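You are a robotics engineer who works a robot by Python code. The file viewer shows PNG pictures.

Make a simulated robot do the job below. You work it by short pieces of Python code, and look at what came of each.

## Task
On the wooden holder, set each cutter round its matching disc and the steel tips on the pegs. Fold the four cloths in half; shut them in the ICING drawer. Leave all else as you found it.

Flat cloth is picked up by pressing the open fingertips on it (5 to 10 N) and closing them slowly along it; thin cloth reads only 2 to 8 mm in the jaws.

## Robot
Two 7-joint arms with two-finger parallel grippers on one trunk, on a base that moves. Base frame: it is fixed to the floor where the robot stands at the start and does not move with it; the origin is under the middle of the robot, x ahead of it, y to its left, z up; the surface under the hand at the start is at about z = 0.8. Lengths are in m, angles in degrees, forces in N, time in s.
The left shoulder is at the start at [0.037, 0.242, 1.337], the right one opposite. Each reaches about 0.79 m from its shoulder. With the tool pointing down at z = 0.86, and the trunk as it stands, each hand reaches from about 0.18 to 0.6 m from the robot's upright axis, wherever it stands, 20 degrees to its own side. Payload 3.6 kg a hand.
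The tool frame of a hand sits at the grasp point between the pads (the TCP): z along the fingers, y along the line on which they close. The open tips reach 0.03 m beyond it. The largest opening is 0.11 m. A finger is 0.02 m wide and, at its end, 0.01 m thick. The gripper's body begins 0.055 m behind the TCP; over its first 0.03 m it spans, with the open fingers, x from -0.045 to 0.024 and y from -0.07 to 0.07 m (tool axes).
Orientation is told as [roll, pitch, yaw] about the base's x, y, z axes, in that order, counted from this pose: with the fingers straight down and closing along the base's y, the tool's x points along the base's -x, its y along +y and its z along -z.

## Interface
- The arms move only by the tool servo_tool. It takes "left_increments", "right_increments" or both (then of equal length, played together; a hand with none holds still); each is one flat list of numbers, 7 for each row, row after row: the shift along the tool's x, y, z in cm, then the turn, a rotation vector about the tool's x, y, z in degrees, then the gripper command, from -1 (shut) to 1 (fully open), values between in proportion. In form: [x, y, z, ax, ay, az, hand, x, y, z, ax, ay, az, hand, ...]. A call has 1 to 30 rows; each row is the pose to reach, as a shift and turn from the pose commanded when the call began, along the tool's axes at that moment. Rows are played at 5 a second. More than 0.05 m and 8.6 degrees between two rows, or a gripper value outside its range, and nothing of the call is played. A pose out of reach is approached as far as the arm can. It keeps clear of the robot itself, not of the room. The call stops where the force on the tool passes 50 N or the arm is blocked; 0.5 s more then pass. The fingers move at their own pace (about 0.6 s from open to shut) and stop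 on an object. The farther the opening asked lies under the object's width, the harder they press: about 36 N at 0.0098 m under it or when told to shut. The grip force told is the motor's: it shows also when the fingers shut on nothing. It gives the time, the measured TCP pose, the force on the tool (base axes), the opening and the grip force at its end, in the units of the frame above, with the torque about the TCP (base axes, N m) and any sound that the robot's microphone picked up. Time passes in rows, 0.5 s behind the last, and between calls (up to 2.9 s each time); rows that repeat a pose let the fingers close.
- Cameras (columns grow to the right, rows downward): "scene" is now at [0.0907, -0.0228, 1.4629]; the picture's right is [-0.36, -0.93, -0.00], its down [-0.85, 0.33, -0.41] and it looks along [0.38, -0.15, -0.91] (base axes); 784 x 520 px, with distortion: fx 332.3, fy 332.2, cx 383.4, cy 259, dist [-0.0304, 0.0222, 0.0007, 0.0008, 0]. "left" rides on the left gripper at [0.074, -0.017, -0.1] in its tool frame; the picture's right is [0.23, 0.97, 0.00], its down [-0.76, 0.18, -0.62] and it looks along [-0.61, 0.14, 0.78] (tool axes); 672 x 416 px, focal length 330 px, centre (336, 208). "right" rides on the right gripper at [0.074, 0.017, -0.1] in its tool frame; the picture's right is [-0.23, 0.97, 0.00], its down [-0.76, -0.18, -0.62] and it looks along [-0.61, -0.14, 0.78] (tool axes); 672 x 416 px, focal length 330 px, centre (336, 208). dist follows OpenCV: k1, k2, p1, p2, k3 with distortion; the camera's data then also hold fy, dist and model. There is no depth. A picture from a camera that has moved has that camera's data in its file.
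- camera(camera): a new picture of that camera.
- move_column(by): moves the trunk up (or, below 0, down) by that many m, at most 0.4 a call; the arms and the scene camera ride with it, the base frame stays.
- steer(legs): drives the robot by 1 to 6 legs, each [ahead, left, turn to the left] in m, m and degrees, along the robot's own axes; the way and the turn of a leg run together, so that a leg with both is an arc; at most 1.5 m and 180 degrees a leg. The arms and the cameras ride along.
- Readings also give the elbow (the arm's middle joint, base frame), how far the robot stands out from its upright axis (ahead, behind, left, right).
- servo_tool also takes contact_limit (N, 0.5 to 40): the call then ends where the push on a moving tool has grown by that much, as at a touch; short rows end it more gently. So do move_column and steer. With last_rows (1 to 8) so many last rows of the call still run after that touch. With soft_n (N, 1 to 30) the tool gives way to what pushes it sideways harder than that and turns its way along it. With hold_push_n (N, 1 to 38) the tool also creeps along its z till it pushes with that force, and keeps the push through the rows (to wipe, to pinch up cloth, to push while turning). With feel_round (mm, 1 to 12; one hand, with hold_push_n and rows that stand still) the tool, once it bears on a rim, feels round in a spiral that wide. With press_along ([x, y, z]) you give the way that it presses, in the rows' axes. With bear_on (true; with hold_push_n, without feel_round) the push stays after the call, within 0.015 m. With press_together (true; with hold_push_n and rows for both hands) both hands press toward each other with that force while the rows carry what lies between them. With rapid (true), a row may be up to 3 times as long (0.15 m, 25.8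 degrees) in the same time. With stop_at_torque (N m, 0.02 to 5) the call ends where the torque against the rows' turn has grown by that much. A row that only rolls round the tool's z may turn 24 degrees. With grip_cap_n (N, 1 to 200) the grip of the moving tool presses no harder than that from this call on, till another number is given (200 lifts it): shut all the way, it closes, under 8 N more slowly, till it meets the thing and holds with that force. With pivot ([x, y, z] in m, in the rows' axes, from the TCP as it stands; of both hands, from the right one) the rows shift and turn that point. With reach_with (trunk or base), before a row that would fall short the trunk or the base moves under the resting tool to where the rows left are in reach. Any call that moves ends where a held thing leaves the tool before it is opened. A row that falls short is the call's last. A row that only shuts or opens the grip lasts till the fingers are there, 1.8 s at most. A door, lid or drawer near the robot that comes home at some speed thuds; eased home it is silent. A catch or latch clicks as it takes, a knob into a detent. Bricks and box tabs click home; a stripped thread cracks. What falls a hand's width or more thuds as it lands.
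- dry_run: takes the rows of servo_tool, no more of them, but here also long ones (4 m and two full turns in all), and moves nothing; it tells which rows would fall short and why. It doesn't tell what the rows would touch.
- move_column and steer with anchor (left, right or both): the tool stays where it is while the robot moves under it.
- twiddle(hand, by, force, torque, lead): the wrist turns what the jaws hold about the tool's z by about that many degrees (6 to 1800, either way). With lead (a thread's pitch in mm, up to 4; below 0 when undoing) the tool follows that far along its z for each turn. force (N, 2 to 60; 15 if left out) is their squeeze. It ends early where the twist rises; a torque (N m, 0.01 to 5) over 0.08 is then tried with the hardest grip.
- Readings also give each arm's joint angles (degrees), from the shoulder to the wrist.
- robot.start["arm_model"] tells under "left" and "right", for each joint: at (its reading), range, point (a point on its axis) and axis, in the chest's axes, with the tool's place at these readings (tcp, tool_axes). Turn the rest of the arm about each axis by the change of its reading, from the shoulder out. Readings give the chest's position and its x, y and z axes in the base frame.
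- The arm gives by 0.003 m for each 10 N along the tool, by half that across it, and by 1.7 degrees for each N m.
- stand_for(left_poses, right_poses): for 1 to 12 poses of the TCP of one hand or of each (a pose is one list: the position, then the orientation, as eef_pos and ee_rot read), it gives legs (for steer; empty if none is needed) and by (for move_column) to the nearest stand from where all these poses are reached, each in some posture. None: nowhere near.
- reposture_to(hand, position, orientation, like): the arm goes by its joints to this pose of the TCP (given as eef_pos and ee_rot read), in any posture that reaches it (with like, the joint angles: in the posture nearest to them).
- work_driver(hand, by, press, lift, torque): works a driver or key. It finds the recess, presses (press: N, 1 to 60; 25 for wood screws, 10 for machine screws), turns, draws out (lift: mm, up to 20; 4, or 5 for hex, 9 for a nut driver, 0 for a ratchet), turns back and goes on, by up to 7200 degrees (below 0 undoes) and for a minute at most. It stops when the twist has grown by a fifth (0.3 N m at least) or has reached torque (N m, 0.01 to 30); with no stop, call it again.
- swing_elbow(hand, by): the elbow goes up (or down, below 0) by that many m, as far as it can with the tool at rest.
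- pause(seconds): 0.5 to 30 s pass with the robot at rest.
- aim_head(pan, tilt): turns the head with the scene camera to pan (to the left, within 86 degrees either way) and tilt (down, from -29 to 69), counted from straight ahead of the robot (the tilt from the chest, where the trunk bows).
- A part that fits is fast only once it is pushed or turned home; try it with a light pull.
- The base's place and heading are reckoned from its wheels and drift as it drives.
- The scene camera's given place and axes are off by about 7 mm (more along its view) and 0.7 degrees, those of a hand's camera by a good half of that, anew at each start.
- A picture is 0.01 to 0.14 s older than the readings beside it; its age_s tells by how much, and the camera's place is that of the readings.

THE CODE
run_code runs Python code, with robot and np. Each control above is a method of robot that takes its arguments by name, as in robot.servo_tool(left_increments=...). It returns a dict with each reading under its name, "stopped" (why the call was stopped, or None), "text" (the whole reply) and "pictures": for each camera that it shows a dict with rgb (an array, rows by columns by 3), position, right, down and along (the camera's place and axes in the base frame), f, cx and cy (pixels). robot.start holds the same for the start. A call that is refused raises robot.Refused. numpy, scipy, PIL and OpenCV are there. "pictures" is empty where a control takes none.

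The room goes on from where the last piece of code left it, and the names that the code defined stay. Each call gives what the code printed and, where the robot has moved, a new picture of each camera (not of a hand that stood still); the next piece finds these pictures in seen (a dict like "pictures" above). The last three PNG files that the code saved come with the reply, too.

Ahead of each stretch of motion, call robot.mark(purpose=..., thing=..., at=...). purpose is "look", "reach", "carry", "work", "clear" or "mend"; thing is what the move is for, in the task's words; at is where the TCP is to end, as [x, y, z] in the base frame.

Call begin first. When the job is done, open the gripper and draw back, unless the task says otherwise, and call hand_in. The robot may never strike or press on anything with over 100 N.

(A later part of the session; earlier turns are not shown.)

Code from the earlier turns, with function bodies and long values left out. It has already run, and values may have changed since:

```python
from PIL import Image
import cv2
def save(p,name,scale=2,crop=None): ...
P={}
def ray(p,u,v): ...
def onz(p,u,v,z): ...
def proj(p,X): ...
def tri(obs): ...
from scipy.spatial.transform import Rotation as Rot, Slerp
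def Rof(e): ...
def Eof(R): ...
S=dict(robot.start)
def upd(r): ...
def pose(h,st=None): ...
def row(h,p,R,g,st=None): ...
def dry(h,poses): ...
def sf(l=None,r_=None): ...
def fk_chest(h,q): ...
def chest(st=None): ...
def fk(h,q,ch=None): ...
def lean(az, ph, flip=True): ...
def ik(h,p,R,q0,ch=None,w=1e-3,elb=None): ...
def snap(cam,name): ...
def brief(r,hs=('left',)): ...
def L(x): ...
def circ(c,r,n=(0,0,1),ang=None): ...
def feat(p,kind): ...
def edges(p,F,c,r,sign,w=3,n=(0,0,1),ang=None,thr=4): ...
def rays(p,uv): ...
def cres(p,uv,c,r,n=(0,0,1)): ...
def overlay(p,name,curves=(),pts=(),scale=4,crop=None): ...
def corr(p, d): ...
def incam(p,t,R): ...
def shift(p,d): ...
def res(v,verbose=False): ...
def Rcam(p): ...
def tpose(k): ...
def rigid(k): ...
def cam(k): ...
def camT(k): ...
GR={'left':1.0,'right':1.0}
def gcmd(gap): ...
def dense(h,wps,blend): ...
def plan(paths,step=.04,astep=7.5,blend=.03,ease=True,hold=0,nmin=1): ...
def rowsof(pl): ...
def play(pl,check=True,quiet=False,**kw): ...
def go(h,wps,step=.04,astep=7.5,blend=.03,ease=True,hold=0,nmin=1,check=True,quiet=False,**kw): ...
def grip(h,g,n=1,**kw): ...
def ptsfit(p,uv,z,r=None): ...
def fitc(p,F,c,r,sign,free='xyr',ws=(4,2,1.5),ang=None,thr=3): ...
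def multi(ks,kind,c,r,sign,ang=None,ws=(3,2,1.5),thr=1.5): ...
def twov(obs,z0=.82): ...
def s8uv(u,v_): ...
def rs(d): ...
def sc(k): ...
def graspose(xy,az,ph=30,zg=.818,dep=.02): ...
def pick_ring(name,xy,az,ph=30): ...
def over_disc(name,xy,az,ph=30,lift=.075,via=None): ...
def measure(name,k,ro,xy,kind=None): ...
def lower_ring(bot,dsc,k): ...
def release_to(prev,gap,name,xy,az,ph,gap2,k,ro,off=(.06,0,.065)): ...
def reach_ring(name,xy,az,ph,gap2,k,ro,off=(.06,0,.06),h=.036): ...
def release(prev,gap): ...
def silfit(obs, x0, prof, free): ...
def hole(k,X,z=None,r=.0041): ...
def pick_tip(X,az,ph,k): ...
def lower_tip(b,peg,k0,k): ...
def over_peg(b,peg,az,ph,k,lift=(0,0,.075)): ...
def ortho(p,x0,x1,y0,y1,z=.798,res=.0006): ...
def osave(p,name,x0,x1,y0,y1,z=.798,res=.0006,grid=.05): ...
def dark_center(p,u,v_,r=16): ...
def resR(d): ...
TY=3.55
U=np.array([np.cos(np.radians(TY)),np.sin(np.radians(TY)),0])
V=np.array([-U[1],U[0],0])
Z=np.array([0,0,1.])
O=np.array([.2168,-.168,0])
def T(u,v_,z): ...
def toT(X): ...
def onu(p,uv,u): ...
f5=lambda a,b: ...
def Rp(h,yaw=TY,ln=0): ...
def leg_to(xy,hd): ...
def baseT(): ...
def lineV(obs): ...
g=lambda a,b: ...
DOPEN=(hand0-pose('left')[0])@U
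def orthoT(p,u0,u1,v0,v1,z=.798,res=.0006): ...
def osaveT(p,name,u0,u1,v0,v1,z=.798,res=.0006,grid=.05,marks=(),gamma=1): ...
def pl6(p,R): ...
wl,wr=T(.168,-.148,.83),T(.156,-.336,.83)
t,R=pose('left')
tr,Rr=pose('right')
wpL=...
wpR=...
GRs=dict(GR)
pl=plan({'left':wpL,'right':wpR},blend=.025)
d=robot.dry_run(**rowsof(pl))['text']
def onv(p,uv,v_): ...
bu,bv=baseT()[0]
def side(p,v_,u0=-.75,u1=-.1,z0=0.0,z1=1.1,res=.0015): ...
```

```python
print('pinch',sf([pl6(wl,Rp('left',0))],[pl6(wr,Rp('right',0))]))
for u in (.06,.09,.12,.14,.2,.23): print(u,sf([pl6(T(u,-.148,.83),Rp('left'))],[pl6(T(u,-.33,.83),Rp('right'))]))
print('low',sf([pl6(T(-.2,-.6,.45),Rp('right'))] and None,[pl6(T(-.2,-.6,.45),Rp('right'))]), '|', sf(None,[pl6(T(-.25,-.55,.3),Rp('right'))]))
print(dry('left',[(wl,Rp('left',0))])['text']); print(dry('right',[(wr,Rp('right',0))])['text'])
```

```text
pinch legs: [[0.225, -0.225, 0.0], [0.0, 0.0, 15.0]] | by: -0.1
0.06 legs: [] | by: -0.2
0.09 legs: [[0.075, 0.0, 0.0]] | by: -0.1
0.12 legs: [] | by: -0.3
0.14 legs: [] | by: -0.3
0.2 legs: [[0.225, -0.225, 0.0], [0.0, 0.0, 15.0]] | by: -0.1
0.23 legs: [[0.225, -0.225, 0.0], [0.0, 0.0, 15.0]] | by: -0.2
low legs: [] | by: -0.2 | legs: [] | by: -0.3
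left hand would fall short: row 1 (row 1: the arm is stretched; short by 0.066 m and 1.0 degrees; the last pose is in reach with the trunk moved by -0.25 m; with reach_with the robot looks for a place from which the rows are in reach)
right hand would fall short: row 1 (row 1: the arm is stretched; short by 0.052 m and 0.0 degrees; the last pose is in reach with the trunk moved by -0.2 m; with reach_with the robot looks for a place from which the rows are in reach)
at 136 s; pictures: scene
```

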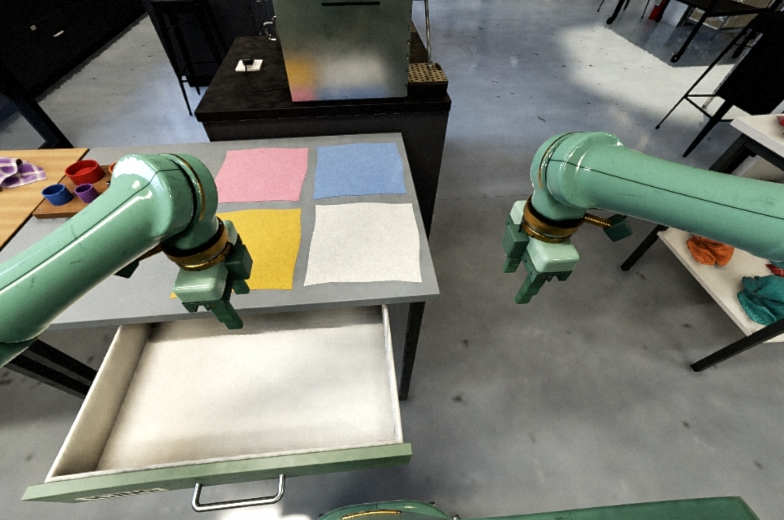

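```python
robot.mark(purpose='reach',thing='white cloth',at=L(T(.174,-.151,.83)))
brief(robot.steer(legs=[leg_to(T(-.462,-.19,0),TY)]),()); print(baseT())
play(plan({'left':[(T(.10,-.14,1.04),Rp('left',0))],'right':[(T(.09,-.355,1.04),Rp('right',0))]}),quiet=True)
brief(robot.move_column(by=-0.15),('left','right')); print(S['chest position'])
snap('left','l37'); snap('right','r3'); snap('scene','s17')
save(P['l37'],'a.png',2); save(P['r3'],'b.png',2)
```

```text
t=137.8 stopped=None
(array([-0.4671, -0.1959]), 0.25)
t=142.0 stopped=None
 left pos [0.325, -0.3018, 0.8915] rot [0.0, 0.0, -90.0] F [-0.1, 0.6, -0.1] T [-0.09, -0.03, 0.01] gap 0.0498 gf 0.1
   q [97.6, 15.8, -80.7, 81.8, 122.7, -118.8, 11.6] elbow [0.1621, -0.0641, 1.054]
 right pos [0.3278, -0.5168, 0.891] rot [-0.1, 0.0, 90.0] F [0.3, 0.4, -0.1] T [-0.05, 0.03, 0.0] gap 0.0496 gf 0.1
   q [100.7, 35.0, -85.6, 94.8, 124.3, -113.1, 10.5] elbow [0.1719, -0.761, 1.0699]
[-0.1435, -0.3833, 1.0898]
at 142 s; pictures: scene, right, left, a.png, b.png
```

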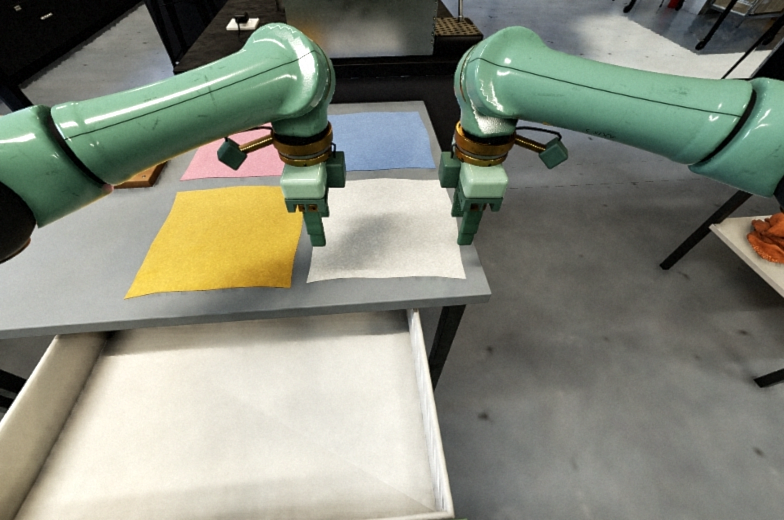

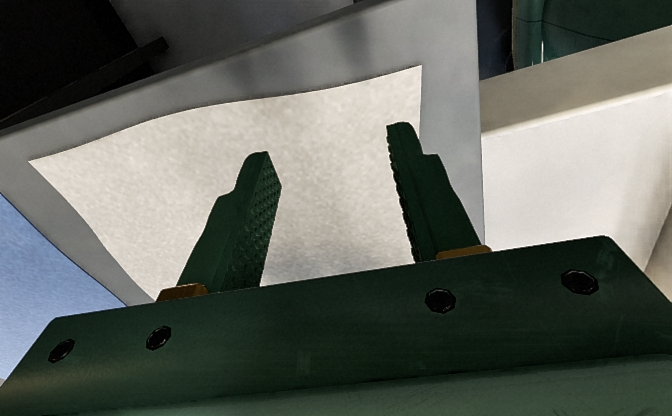

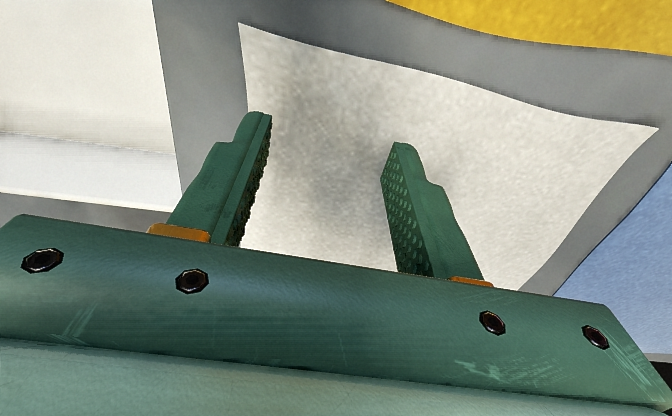

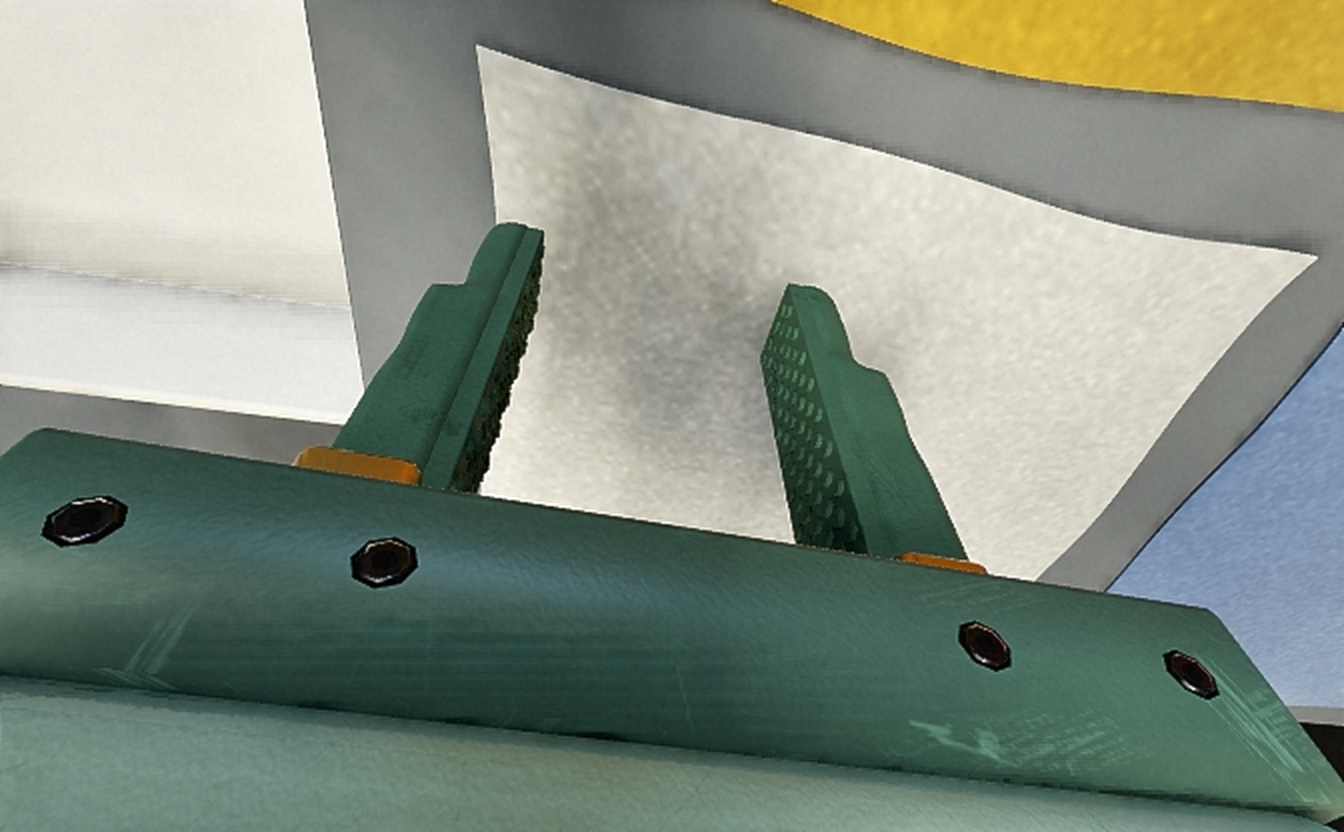

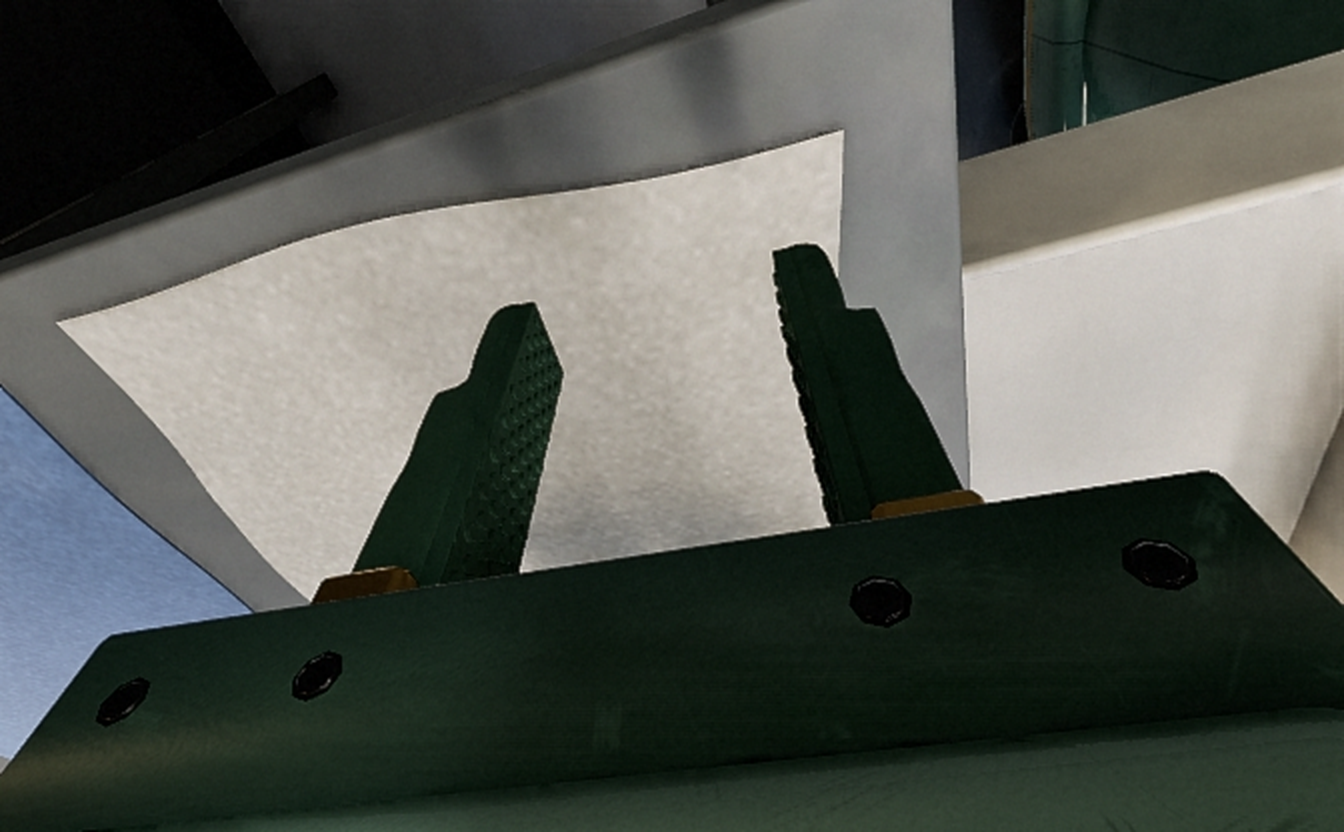

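```python
ZC=.7995
def cT(k,uv,z=ZC,s=2): return toT(onz(cam(k),uv[0]/s,uv[1]/s,z))[:2]
nl,fl,nr,fr=cT('l37',(476,45)),cT('l37',(1317,257)),cT('r3',(844,129)),cT('r3',(56,322))
print(nl,fl,nr,fr,np.linalg.norm(fl-nl),np.linalg.norm(fr-nr),np.linalg.norm(nl-nr),np.linalg.norm(fl-fr))
print('mid edges',cT('l37',(850,145)),cT('r3',(500,198)),'table edge',cT('l37',(330,170),.798),cT('r3',(958,170),.798))
def pinchpts(nl,fl,nr,fr,inset=.033,du=.002):
    ml,mr=(nl+fl)/2,(nr+fr)/2; e=(ml-mr)/np.linalg.norm(ml-mr); n=np.array([e[1],-e[0]])
    yaw=TY+np.degrees(np.arctan2(n[1],n[0]))
    return ml-inset*e+du*n,mr+inset*e+du*n,yaw
a,b,yw=pinchpts(nl,fl,nr,fr); a,b=a+[0,-.002],b+[0,-.005]; print(a,b,yw)
def hover(a,b,yw,name,z=.836):
    robot.mark(purpose='reach',thing=name,at=L(T(*a,.83)))
    return play(plan({'left':[(T(*a,z+.025),Rp('left',yw),gcmd(.05)),(T(*a,z),Rp('left',yw))],'right':[(T(*b,z+.025),Rp('right',yw),gcmd(.05)),(T(*b,z),Rp('right',yw))]},step=.025,blend=.015))
hover(a,b,yw,'white cloth')
```

```text
[ 0.0476 -0.1104] [ 0.2977 -0.1263] [ 0.0365 -0.3624] [ 0.2886 -0.3753] 0.2505669818002631 0.2524030536906659 0.2522396114270923 0.24919195150934453
mid edges [ 0.1478 -0.1181] [ 0.133  -0.3715] table edge [ 0.0062 -0.1489] [ 0.0071 -0.3418]
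[ 0.1733 -0.1534] [ 0.1659 -0.3409] 1.233549974224101
t=144.1 stopped=None
 left pos [0.3993, -0.3109, 0.8342] rot [-0.1, 0.0, -88.6] F [-0.5, 0.4, 0.2] T [-0.07, -0.07, 0.0] gap 0.0498 gf 0.2
   q [92.3, 2.5, -77.1, 50.3, 109.3, -111.8, -9.6] elbow [0.168, -0.136, 1.026]
 right pos [0.4035, -0.4979, 0.835] rot [0.1, 0.1, 91.3] F [0.2, 0.4, -0.2] T [-0.05, 0.02, 0.01] gap 0.0496 gf 0.1
   q [93.8, 22.1, -82.5, 67.9, 114.6, -108.9, -7.6] elbow [0.1921, -0.6951, 1.0342]
  left joints allow a turn about the tool's z of: [160.0, -190.0] | right joints allow a turn about the tool's z of: [210.0, -170.0]
at 144 s; pictures: scene, right, left
```

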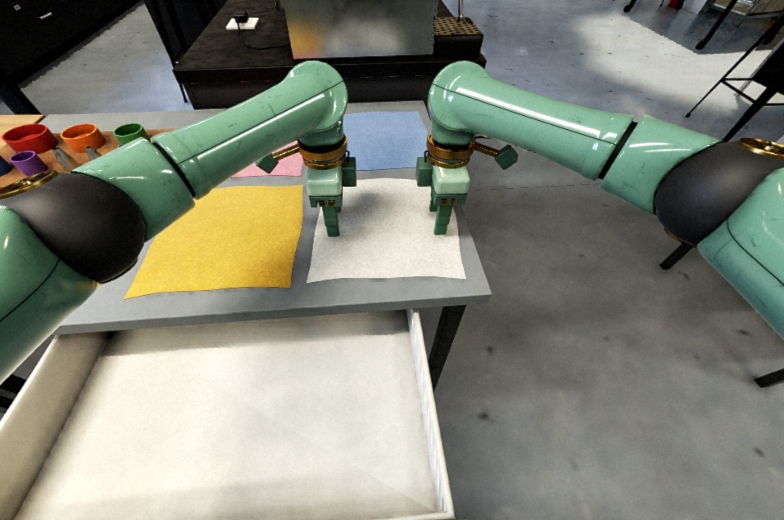

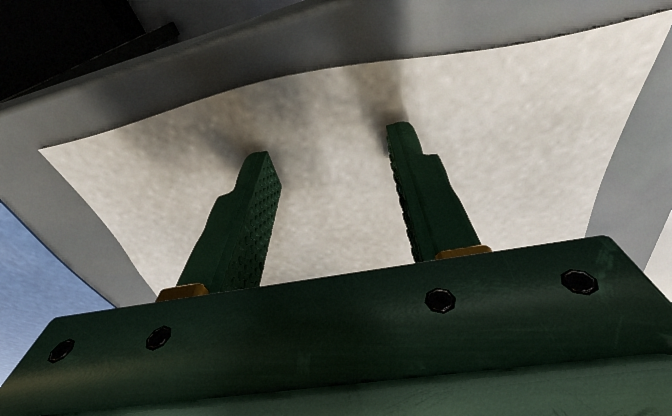

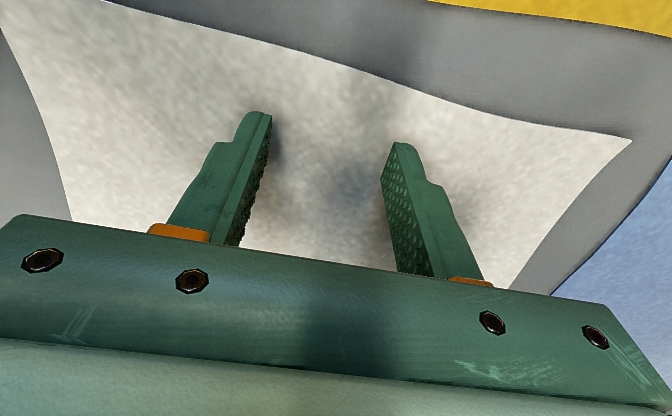

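```python
def still(gs,**kw):
    rw=[float(x) for g in gs for x in [0,0,0,0,0,0,g]]
    r=robot.servo_tool(left_increments=rw,right_increments=rw,**kw); GR['left']=GR['right']=gs[-1]; return brief(r,('left','right'))
robot.mark(purpose='work',thing='white cloth',at=L(T(*a,.829)))
r=still([gcmd(.05)]*6,hold_push_n=7)
```

```text
t=145.4 stopped=None
 left pos [0.3989, -0.3107, 0.8295] rot [0.0, 0.1, -88.6] F [-0.5, 1.0, 7.9] T [0.0, -0.01, -0.01] gap 0.0498 gf 0.3
   q [91.7, 2.2, -77.1, 49.6, 108.4, -111.1, -10.3] elbow [0.1672, -0.1379, 1.0231]
 right pos [0.4029, -0.4979, 0.8325] rot [0.0, 0.2, 91.3] F [-0.5, -0.6, 7.4] T [-0.08, 0.03, -0.01] gap 0.0496 gf 0.0
   q [93.4, 22.0, -82.5, 67.6, 114.1, -108.6, -7.9] elbow [0.1919, -0.695, 1.0322]
  left joints allow a turn about the tool's z of: [160.0, -190.0] | right joints allow a turn about the tool's z of: [210.0, -170.0]
at 145 s; pictures: scene, left
```

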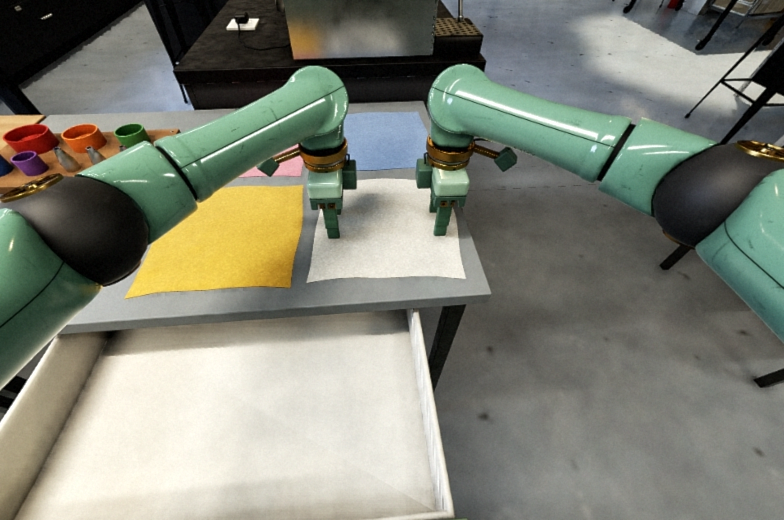

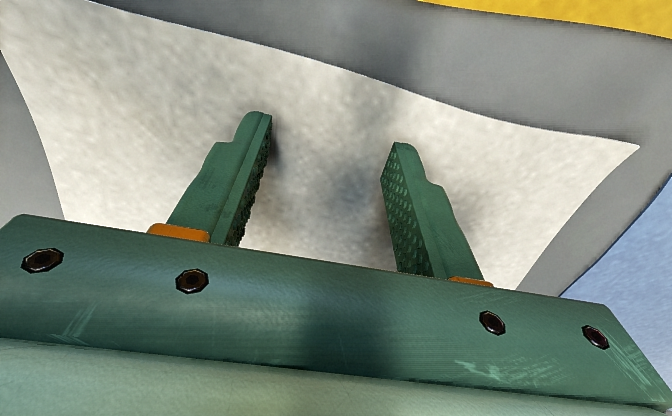

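```python
CL=[gcmd(g) for g in (.05,.045,.04,.035,.03,.025,.02,.015,.010,0,0,0)]
r=still(CL,hold_push_n=7,grip_cap_n=200)
snap('scene','s18'); snap('left','l38'); snap('right','r4'); save(P['s18'],'a.png',5,(270,150,510,310))
```

```text
t=149.8 stopped=None
 left pos [0.3987, -0.311, 0.8295] rot [0.0, 0.1, -88.6] F [0.4, -0.8, 6.7] T [-0.09, -0.06, 0.0] gap 0.0023 gf 31.3
   q [91.7, 2.2, -77.0, 49.7, 108.4, -111.2, -10.3] elbow [0.1672, -0.1379, 1.0231]
 right pos [0.4021, -0.4977, 0.8324] rot [0.0, 0.1, 91.3] F [-3.3, 0.0, 7.1] T [-0.07, 0.16, -0.04] gap 0.0023 gf 28.6
   q [93.4, 22.1, -82.5, 67.9, 114.1, -108.5, -7.7] elbow [0.191, -0.6951, 1.0311]
  left joints allow a turn about the tool's z of: [160.0, -190.0] | right joints allow a turn about the tool's z of: [210.0, -170.0]
at 150 s; pictures: scene, right, left, a.png
```

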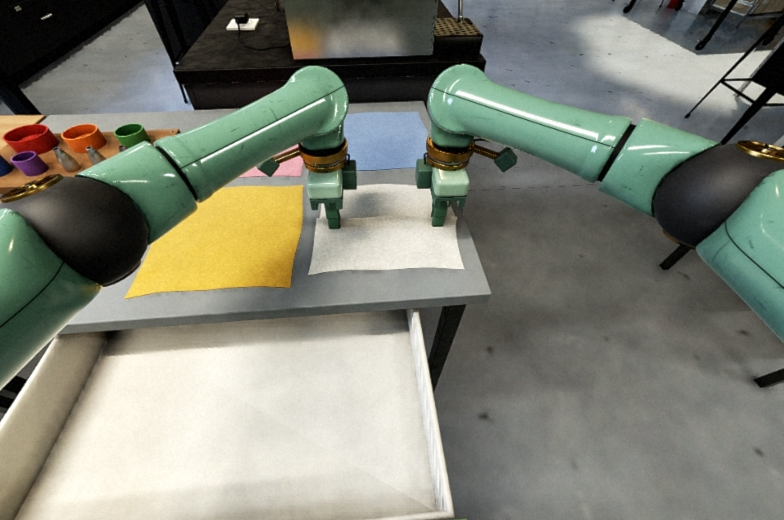

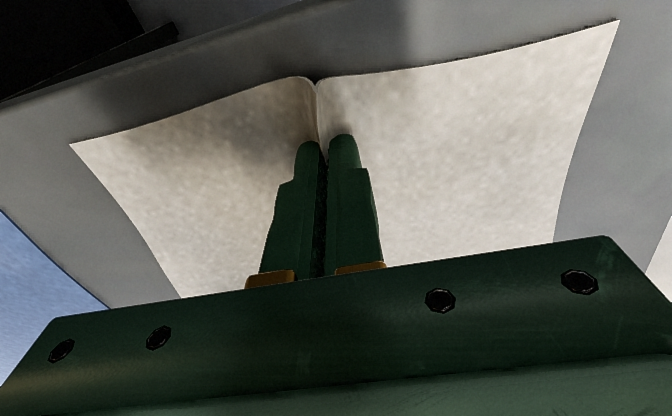

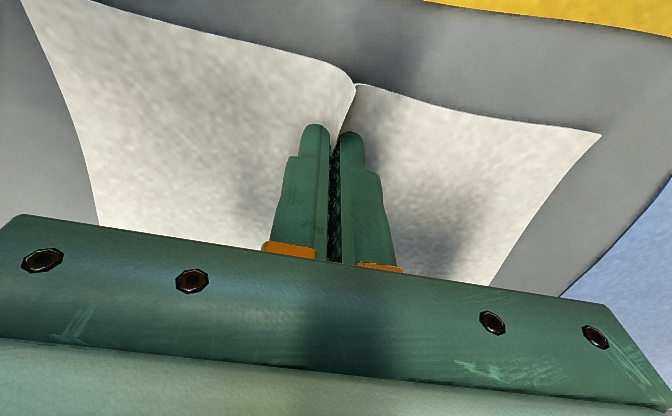

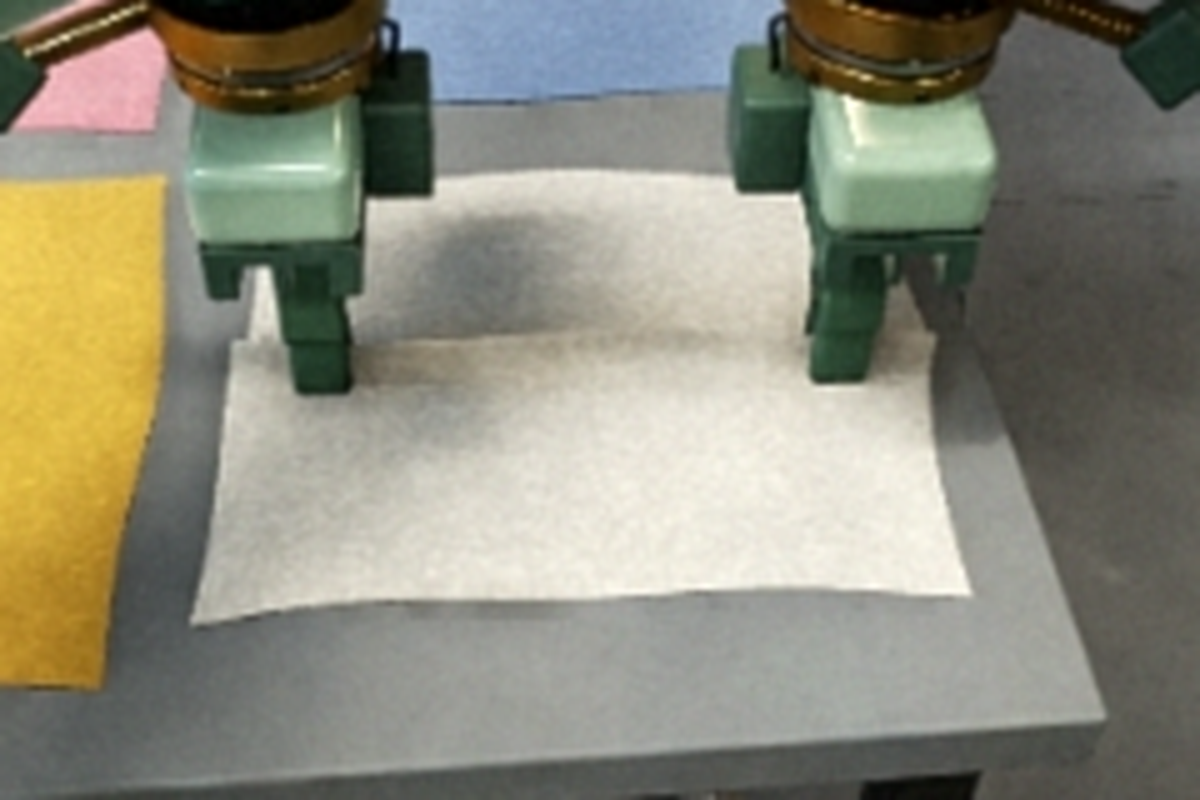

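```python
tl,Rl=pose('left'); tr,Rr=pose('right')
print('left',toT(tl)[:2],cT('l38',(601,134),s=1),'near edge',cT('l38',(22,0),s=1)); print('right',toT(tr)[:2],cT('r4',(70,144),.8025,s=1),cT('r4',(619,20),.8025,s=1))
SEP=np.linalg.norm((tl-tr)[:2]); DZ=tr[2]-tl[2]; print(SEP,DZ)
def both(u,vc,z,ln=0,g=None,yaw=TY):
    # place the midpoint between the fingertips at (u,vc,z); ln leans the tops toward the robot
    out={}
    e=np.array([-np.sin(np.radians(yaw)),np.cos(np.radians(yaw)),0])
    for h,sg,dz in (('left',1,0),('right',-1,DZ)):
        R=Rp(h,yaw,ln); out[h]=(T(u,vc,z+dz)+sg*e*SEP/2-.03*R[:,2],R,g)
    return out
def path2(*wps): return {h:[w[h] for w in wps] for h in('left','right')}
m=toT((tl+tr)/2)
robot.mark(purpose='work',thing='white cloth',at=L(T(m[0],m[1],.95)))
play(plan(path2(both(m[0],m[1],.922,yaw=yw),both(.02,m[1]+.04,.925),both(-.04,-.137,.915)),step=.022,blend=.025))
snap('scene','s19'); snap('left','l39'); snap('right','r5'); save(P['s19'],'a.png',3.5,(150,150,550,450))
```

```text
left [ 0.1727 -0.154 ] [ 0.2806 -0.126 ] near edge [ 0.0655 -0.1194]
right [ 0.1645 -0.3405] [ 0.2675 -0.3758] [ 0.0576 -0.366 ]
0.18673095619098615 0.0029000000000000137
t=154.1 stopped=None
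 left pos [0.1804, -0.2136, 0.9409] rot [0.0, -0.1, -86.7] F [0.1, -1.6, 0.0] T [-0.07, -0.02, -0.01] gap 0.0023 gf 30.8
   q [105.3, 42.0, -81.6, 124.7, 136.4, -119.7, 33.4] elbow [0.099, 0.062, 1.0931]
 right pos [0.1921, -0.4005, 0.9453] rot [0.0, -0.2, 93.2] F [0.1, 2.0, -0.4] T [0.01, 0.03, -0.02] gap 0.0023 gf 28.7
   q [113.4, 21.3, -89.8, 113.8, 134.0, -108.9, 37.8] elbow [0.1929, -0.6909, 1.132]
  left joints allow a turn about the tool's z of: [240.0, -190.0] | right joints allow a turn about the tool's z of: [190.0, -250.0]
at 154 s; pictures: scene, right, left, a.png
```

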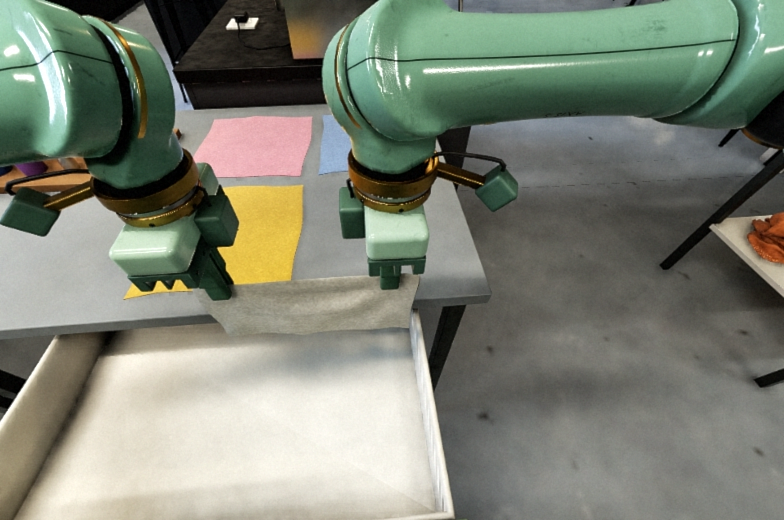

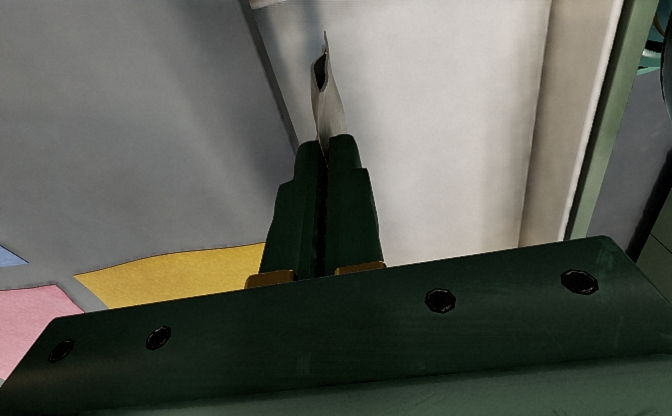

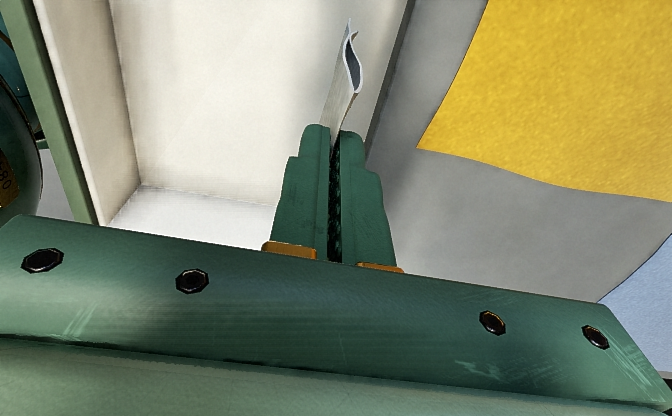

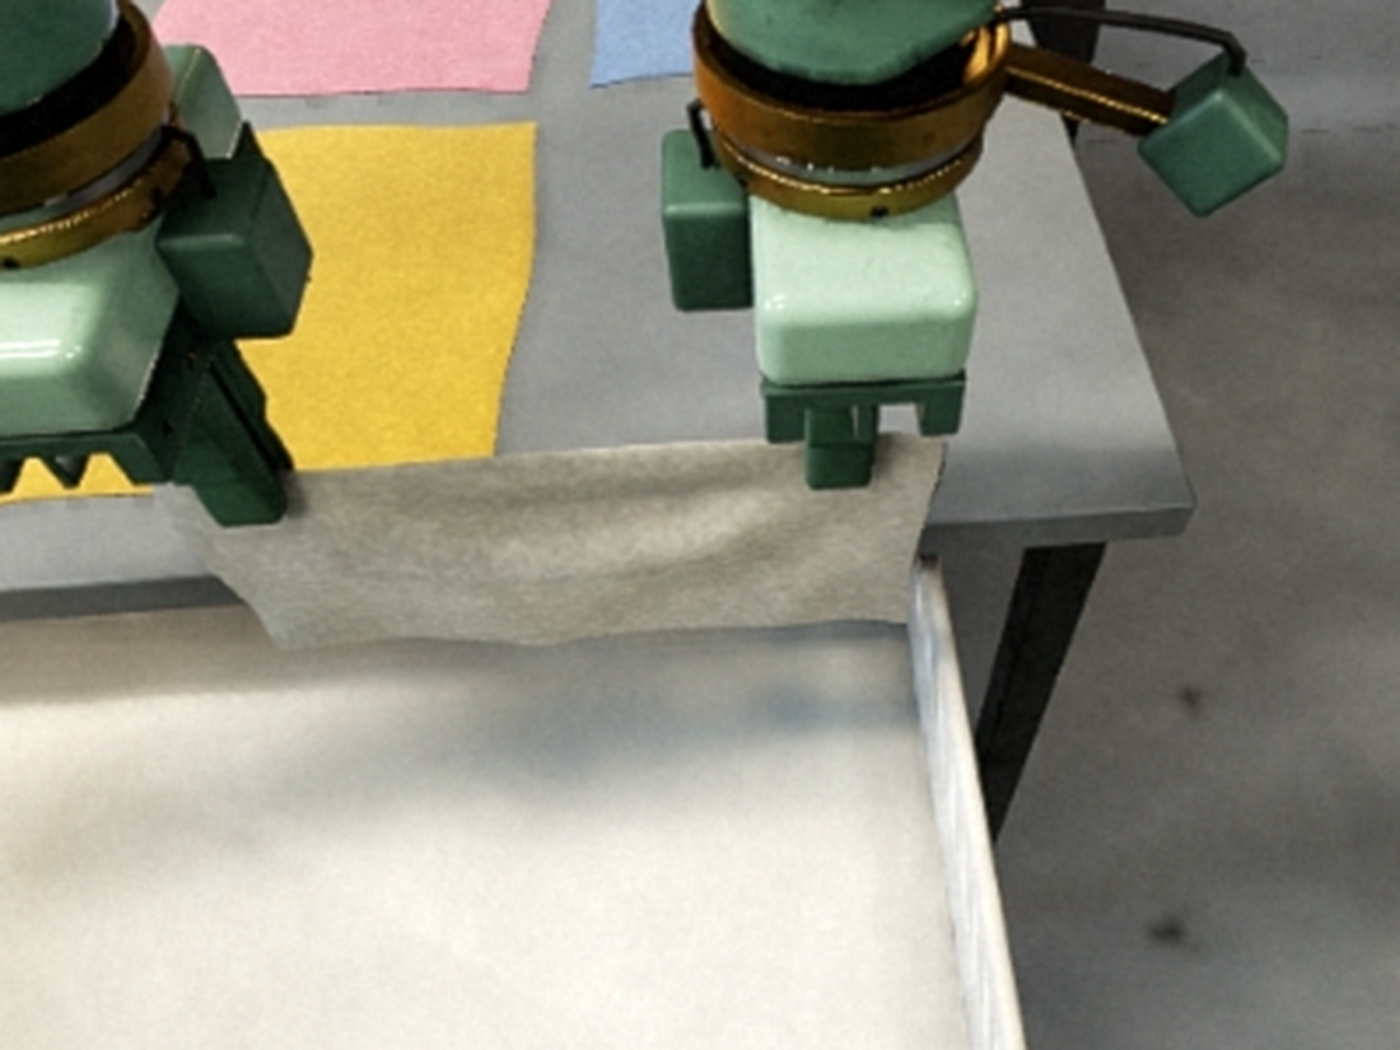

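```python
print('inner wall top',cT('r5',(611,18),.751,1),cT('r5',(572,235),.751,1),cT('l39',(48,5),.751,1),'panel inner',cT('r5',(627,5),.766,1),cT('l39',(40,5),.766,1))
print('floor front',cT('r5',(540,60),.670,1),cT('l39',(137,180),.670,1),'right wall foot',cT('l39',(180,188),.67,1),cT('s19',(0,0),.67,1) if 0 else toT(onz(sc('s19'),421,430,.67)))
print('floor corner',(lambda X:(toT(X[0]),X[1]))(tri([(cam('l36'),368/2,348/2),(cam('l39'),139,186)])))
SEP-=.001; ZF=.670
def laypath(vc,zf,u0=-.036):
    return path2(both(u0,vc,zf+.116),both(u0-.020,vc,zf+.100),both(u0-.055,vc,zf+.078,2),both(u0-.095,vc,zf+.043,5),both(u0-.124,vc,zf+.012,8))
robot.mark(purpose='carry',thing='white cloth',at=L(T(-.165,-.044,.71)))
pl=plan(laypath(-.135,ZF),step=.016,blend=.012); print(len(pl['left']))
play(pl)
snap('scene','s20'); snap('left','l40'); snap('right','r6')
```

```text
inner wall top [-0.2535 -0.2082] [-0.2711  0.0306] [-0.2527 -0.0566] panel inner [-0.2522 -0.2193] [-0.2476 -0.0537]
floor front [-0.246  -0.1571] [-0.2558 -0.2707] right wall foot [-0.2011 -0.2715] [-0.1494 -0.2686  0.67  ]
floor corner (array([-0.2485, -0.2695,  0.6813]), [np.float64(1.2), np.float64(1.2)])
20
t=158.7 stopped=None
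 left pos [0.0557, -0.2199, 0.7121] rot [7.6, -0.2, -86.6] F [-0.3, -1.9, 0.5] T [-0.09, -0.02, -0.02] gap 0.0023 gf 31.4
   q [62.9, 44.5, -97.0, 139.7, 71.8, -110.9, 42.8] elbow [0.027, 0.0681, 0.921]
 right pos [0.0668, -0.4067, 0.7151] rot [-7.7, 0.1, 93.7] F [0.4, 2.9, 0.3] T [-0.03, 0.07, 0.0] gap 0.0023 gf 28.9
   q [81.3, 15.1, -111.7, 127.5, 81.9, -105.7, 62.8] elbow [0.173, -0.661, 0.9529]
  left joints allow a turn about the tool's z of: [240.0, -190.0] | right joints allow a turn about the tool's z of: [110.0, -240.0]
at 159 s; pictures: scene, right, left
```

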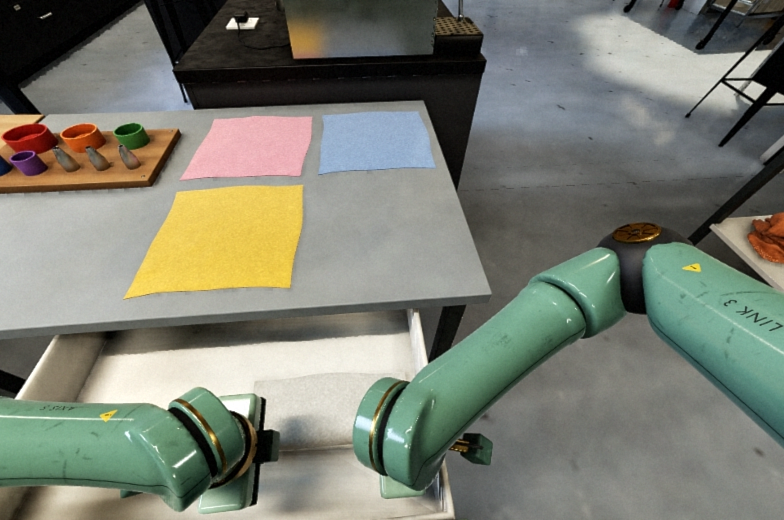

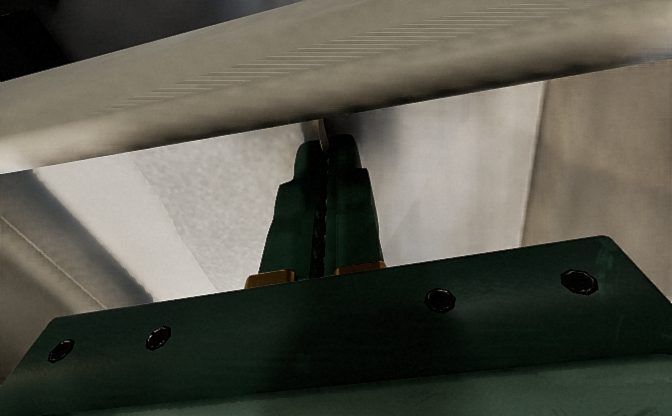

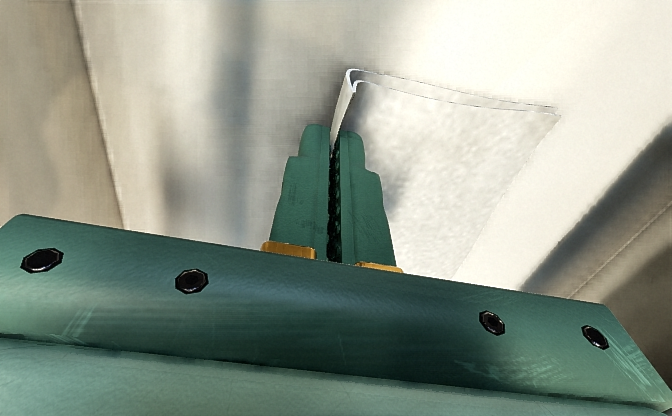

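```python
def letgo(vc,zf,uend,name,ln=8):
    robot.mark(purpose='clear',thing=name,at=L(T(uend,vc+.093,zf+.08)))
    g=gcmd(.028); rw=[0,0,0,0,0,0,g]; upd(robot.servo_tool(left_increments=rw,right_increments=rw)); GR['left']=GR['right']=g
def risepath(vc,zf,uend,ln=8):
    return path2(both(uend-.004,vc,zf+.03,ln-3),both(uend,vc,zf+.055,0),both(uend+.045,vc,zf+.13,0),both(uend+.11,vc-.01,zf+.19,0))
pl=plan(risepath(-.135,ZF,-.16),step=.025,blend=.015); d=robot.dry_run(**rowsof(pl))['text']; print(d)
if 'every' in d:
    letgo(-.135,ZF,-.16,'white cloth'); play(plan(risepath(-.135,ZF,-.16),step=.025,blend=.015))
    snap('scene','s21'); snap('left','l41'); snap('right','r7'); save(P['s21'],'a.png',5,(220,340,480,520)); osaveT(sc('s21'),'b.png',-.25,.02,-.3,.03,z=.68,res=.0004,gamma=2)
```

```text
every row is in reach
t=162.2 stopped=None
 left pos [0.1709, -0.2234, 0.8899] rot [0.0, 0.2, -86.1] F [-0.4, 0.4, -0.1] T [-0.05, -0.06, 0.0] gap 0.0281 gf 0.1
   q [96.4, 40.6, -81.9, 127.0, 126.8, -118.4, 36.1] elbow [0.1021, 0.056, 1.0521]
 right pos [0.1805, -0.4087, 0.8935] rot [0.0, 0.1, 93.8] F [0.1, 0.2, -0.4] T [-0.02, 0.01, -0.01] gap 0.0281 gf 0.1
   q [105.8, 22.7, -91.4, 118.1, 125.1, -107.7, 39.6] elbow [0.196, -0.6979, 1.09]
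  left joints allow a turn about the tool's z of: [230.0, -180.0] | right joints allow a turn about the tool's z of: [190.0, -240.0]
at 162 s; pictures: scene, right, left, a.png, b.png
```

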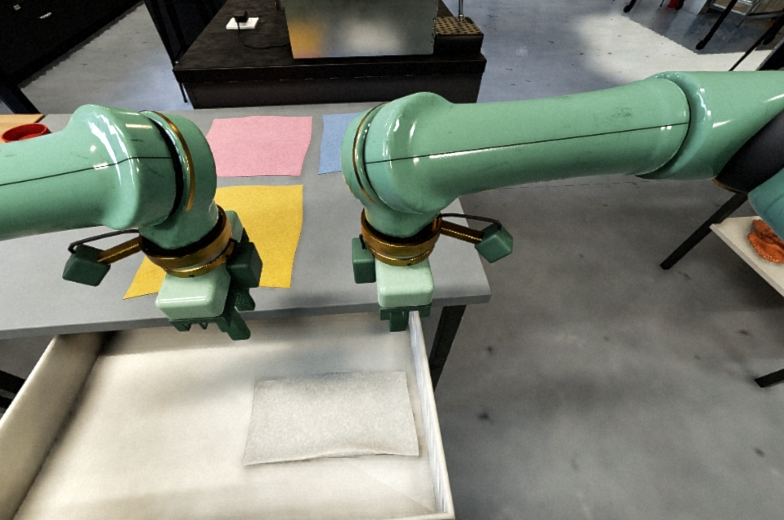

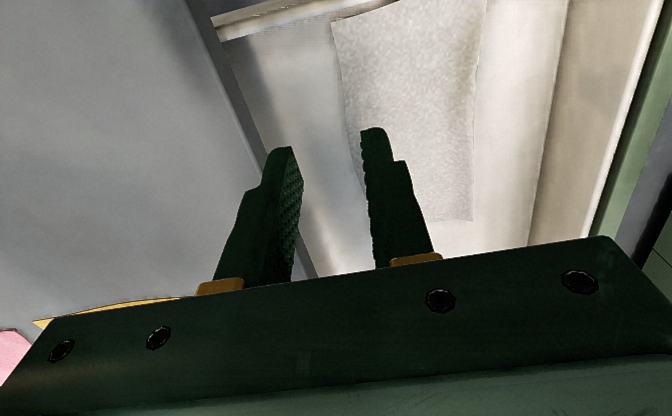

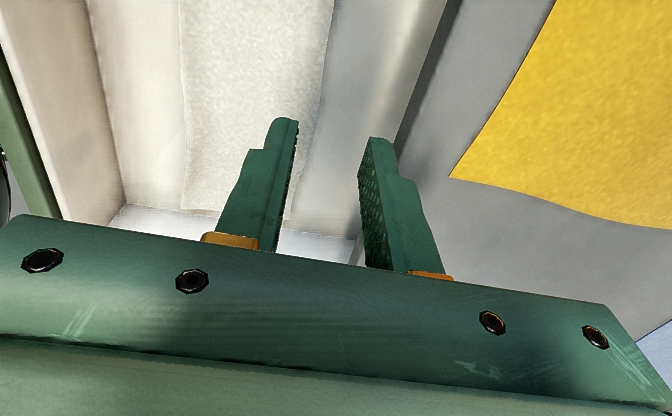

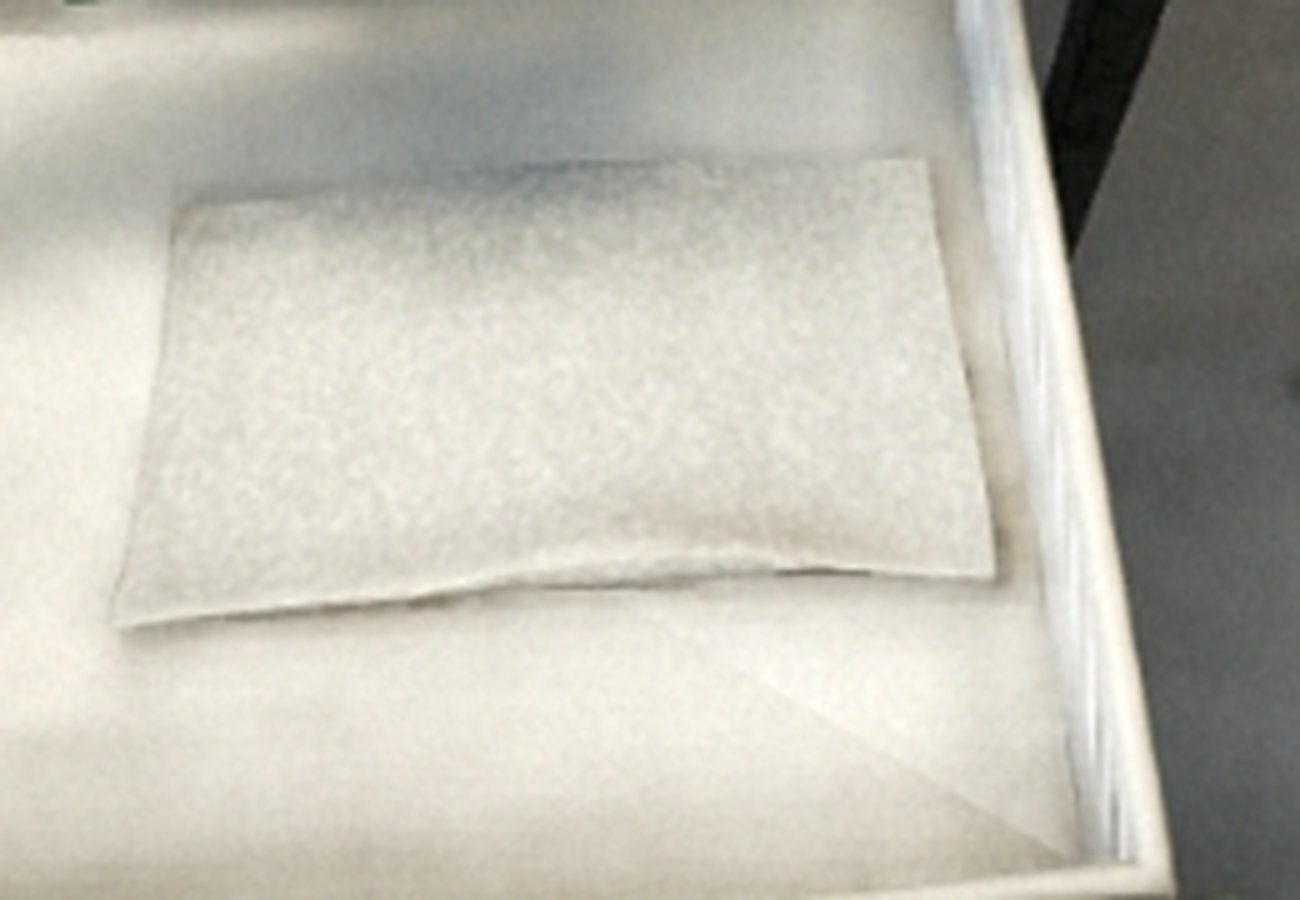

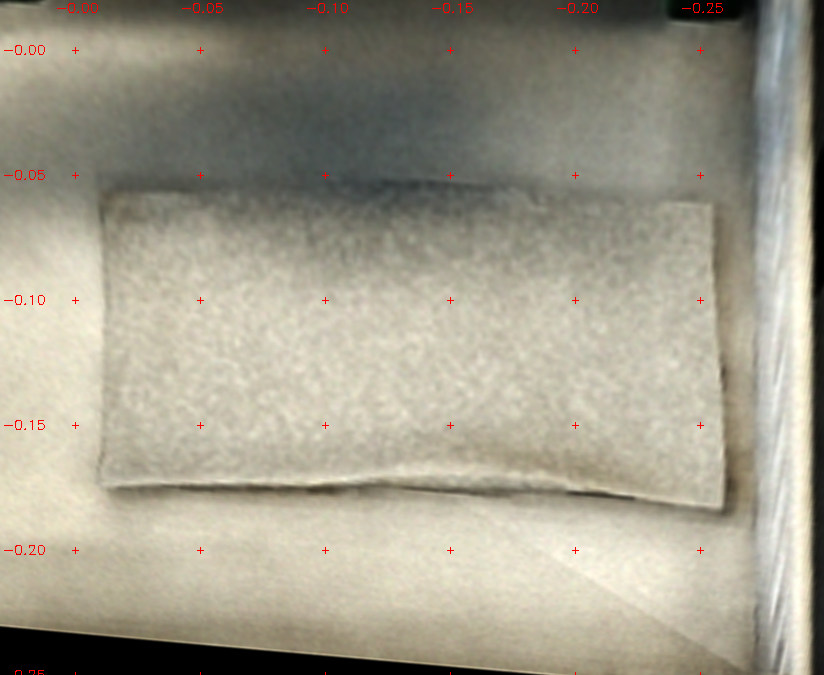

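```python
def enh(a):
    a=a.astype(float); lo,hi=np.percentile(a,[3,99.5]); return (np.clip((a-lo)/(hi-lo),0,1)**1.5*255).astype(np.uint8)
save(enh(P['r7']['rgb'][0:240,310:540]),'a.png',4); save(enh(P['l41']['rgb'][0:240,110:350]),'b.png',4)
for z in (.675,.685,.695): print(z,[cT('r7',uv,z,1) for uv in [(487,2),(476,80),(472,150),(473,221)]],[cT('l41',uv,z,1) for uv in [(180,2),(184,100),(181,208)]])
osaveT(sc('s20'),'c.png',.28,.66,-.43,.25)
def chest_at(b):
    x,y,h=S['robot x, y, heading']; th=np.radians(np.polyval(np.polyfit([0,.1,.25],[2.67,6.07,14.33],2),b)); Rz=Rot.from_euler('z',h,degrees=True).as_matrix()
    return np.array([x,y,1.3379-b*.99])+Rz@[.36*np.sin(th),0,0],Rz@Rot.from_euler('y',th).as_matrix()
print(chest_at(.25)[0],S['chest position'])
for b in (.25,.3,.33,.36):
  for ln in (30,38):
    Rs=lean(TY+10,ln); q,e,an,el=ik('right',T(.36,-.245,.806)-.03*Rs[:,2],Rs,S['right_joint angles'][:6]+[-60],chest_at(b),elb=1.02); print(b,ln,q.round(0),round(e,4),toT(el).round(2))
```

```text
0.675 [array([-0.1807, -0.246 ]), array([-0.1743, -0.1842]), array([-0.1728, -0.1102]), array([-0.1769, -0.0075])] [array([-0.1765, -0.0477]), array([-0.1769, -0.1294]), array([-0.1862, -0.2654])]
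0.685 [array([-0.1772, -0.248 ]), array([-0.1709, -0.1882]), array([-0.1695, -0.1165]), array([-0.1734, -0.017 ])] [array([-0.1728, -0.0457]), array([-0.1732, -0.1248]), array([-0.1822, -0.2564])]
0.695 [array([-0.1736, -0.2499]), array([-0.1676, -0.1921]), array([-0.1662, -0.1228]), array([-0.17  , -0.0266])] [array([-0.1691, -0.0437]), array([-0.1695, -0.1202]), array([-0.1782, -0.2474])]
[-0.1484 -0.3865  1.0904] [-0.1425, -0.3835, 1.0885]
0.25 30 [  96.  -10. -100.   11.  103.  -54. -150.] 0.0248 [-0.06 -0.35  1.04]
0.25 38 [  95.  -10. -106.   11.  102.  -46. -150.] 0.0106 [-0.06 -0.35  1.03]
0.3 30 [ 105.  -11. -100.   11.  109.  -64. -148.] 0.0071 [-0.04 -0.35  1.01]
0.3 38 [ 106.   -0. -103.   34.   95.  -55. -132.] 0.0 [-0.03 -0.41  1.02]
0.33 30 [ 114.   -6. -111.   23.  119.  -66. -141.] 0.0 [-0.02 -0.37  1.01]
0.33 38 [ 114.    4. -107.   46.   96.  -58. -124.] 0.0 [-0.01 -0.43  1.02]
0.36 30 [ 122.   -0. -113.   38.  118.  -67. -132.] 0.0 [ 0.   -0.41  1.01]
0.36 38 [ 123.    7. -111.   54.   99.  -59. -119.] 0.0 [ 0.   -0.45  1.02]
at 162 s; pictures: a.png, b.png, c.png
```

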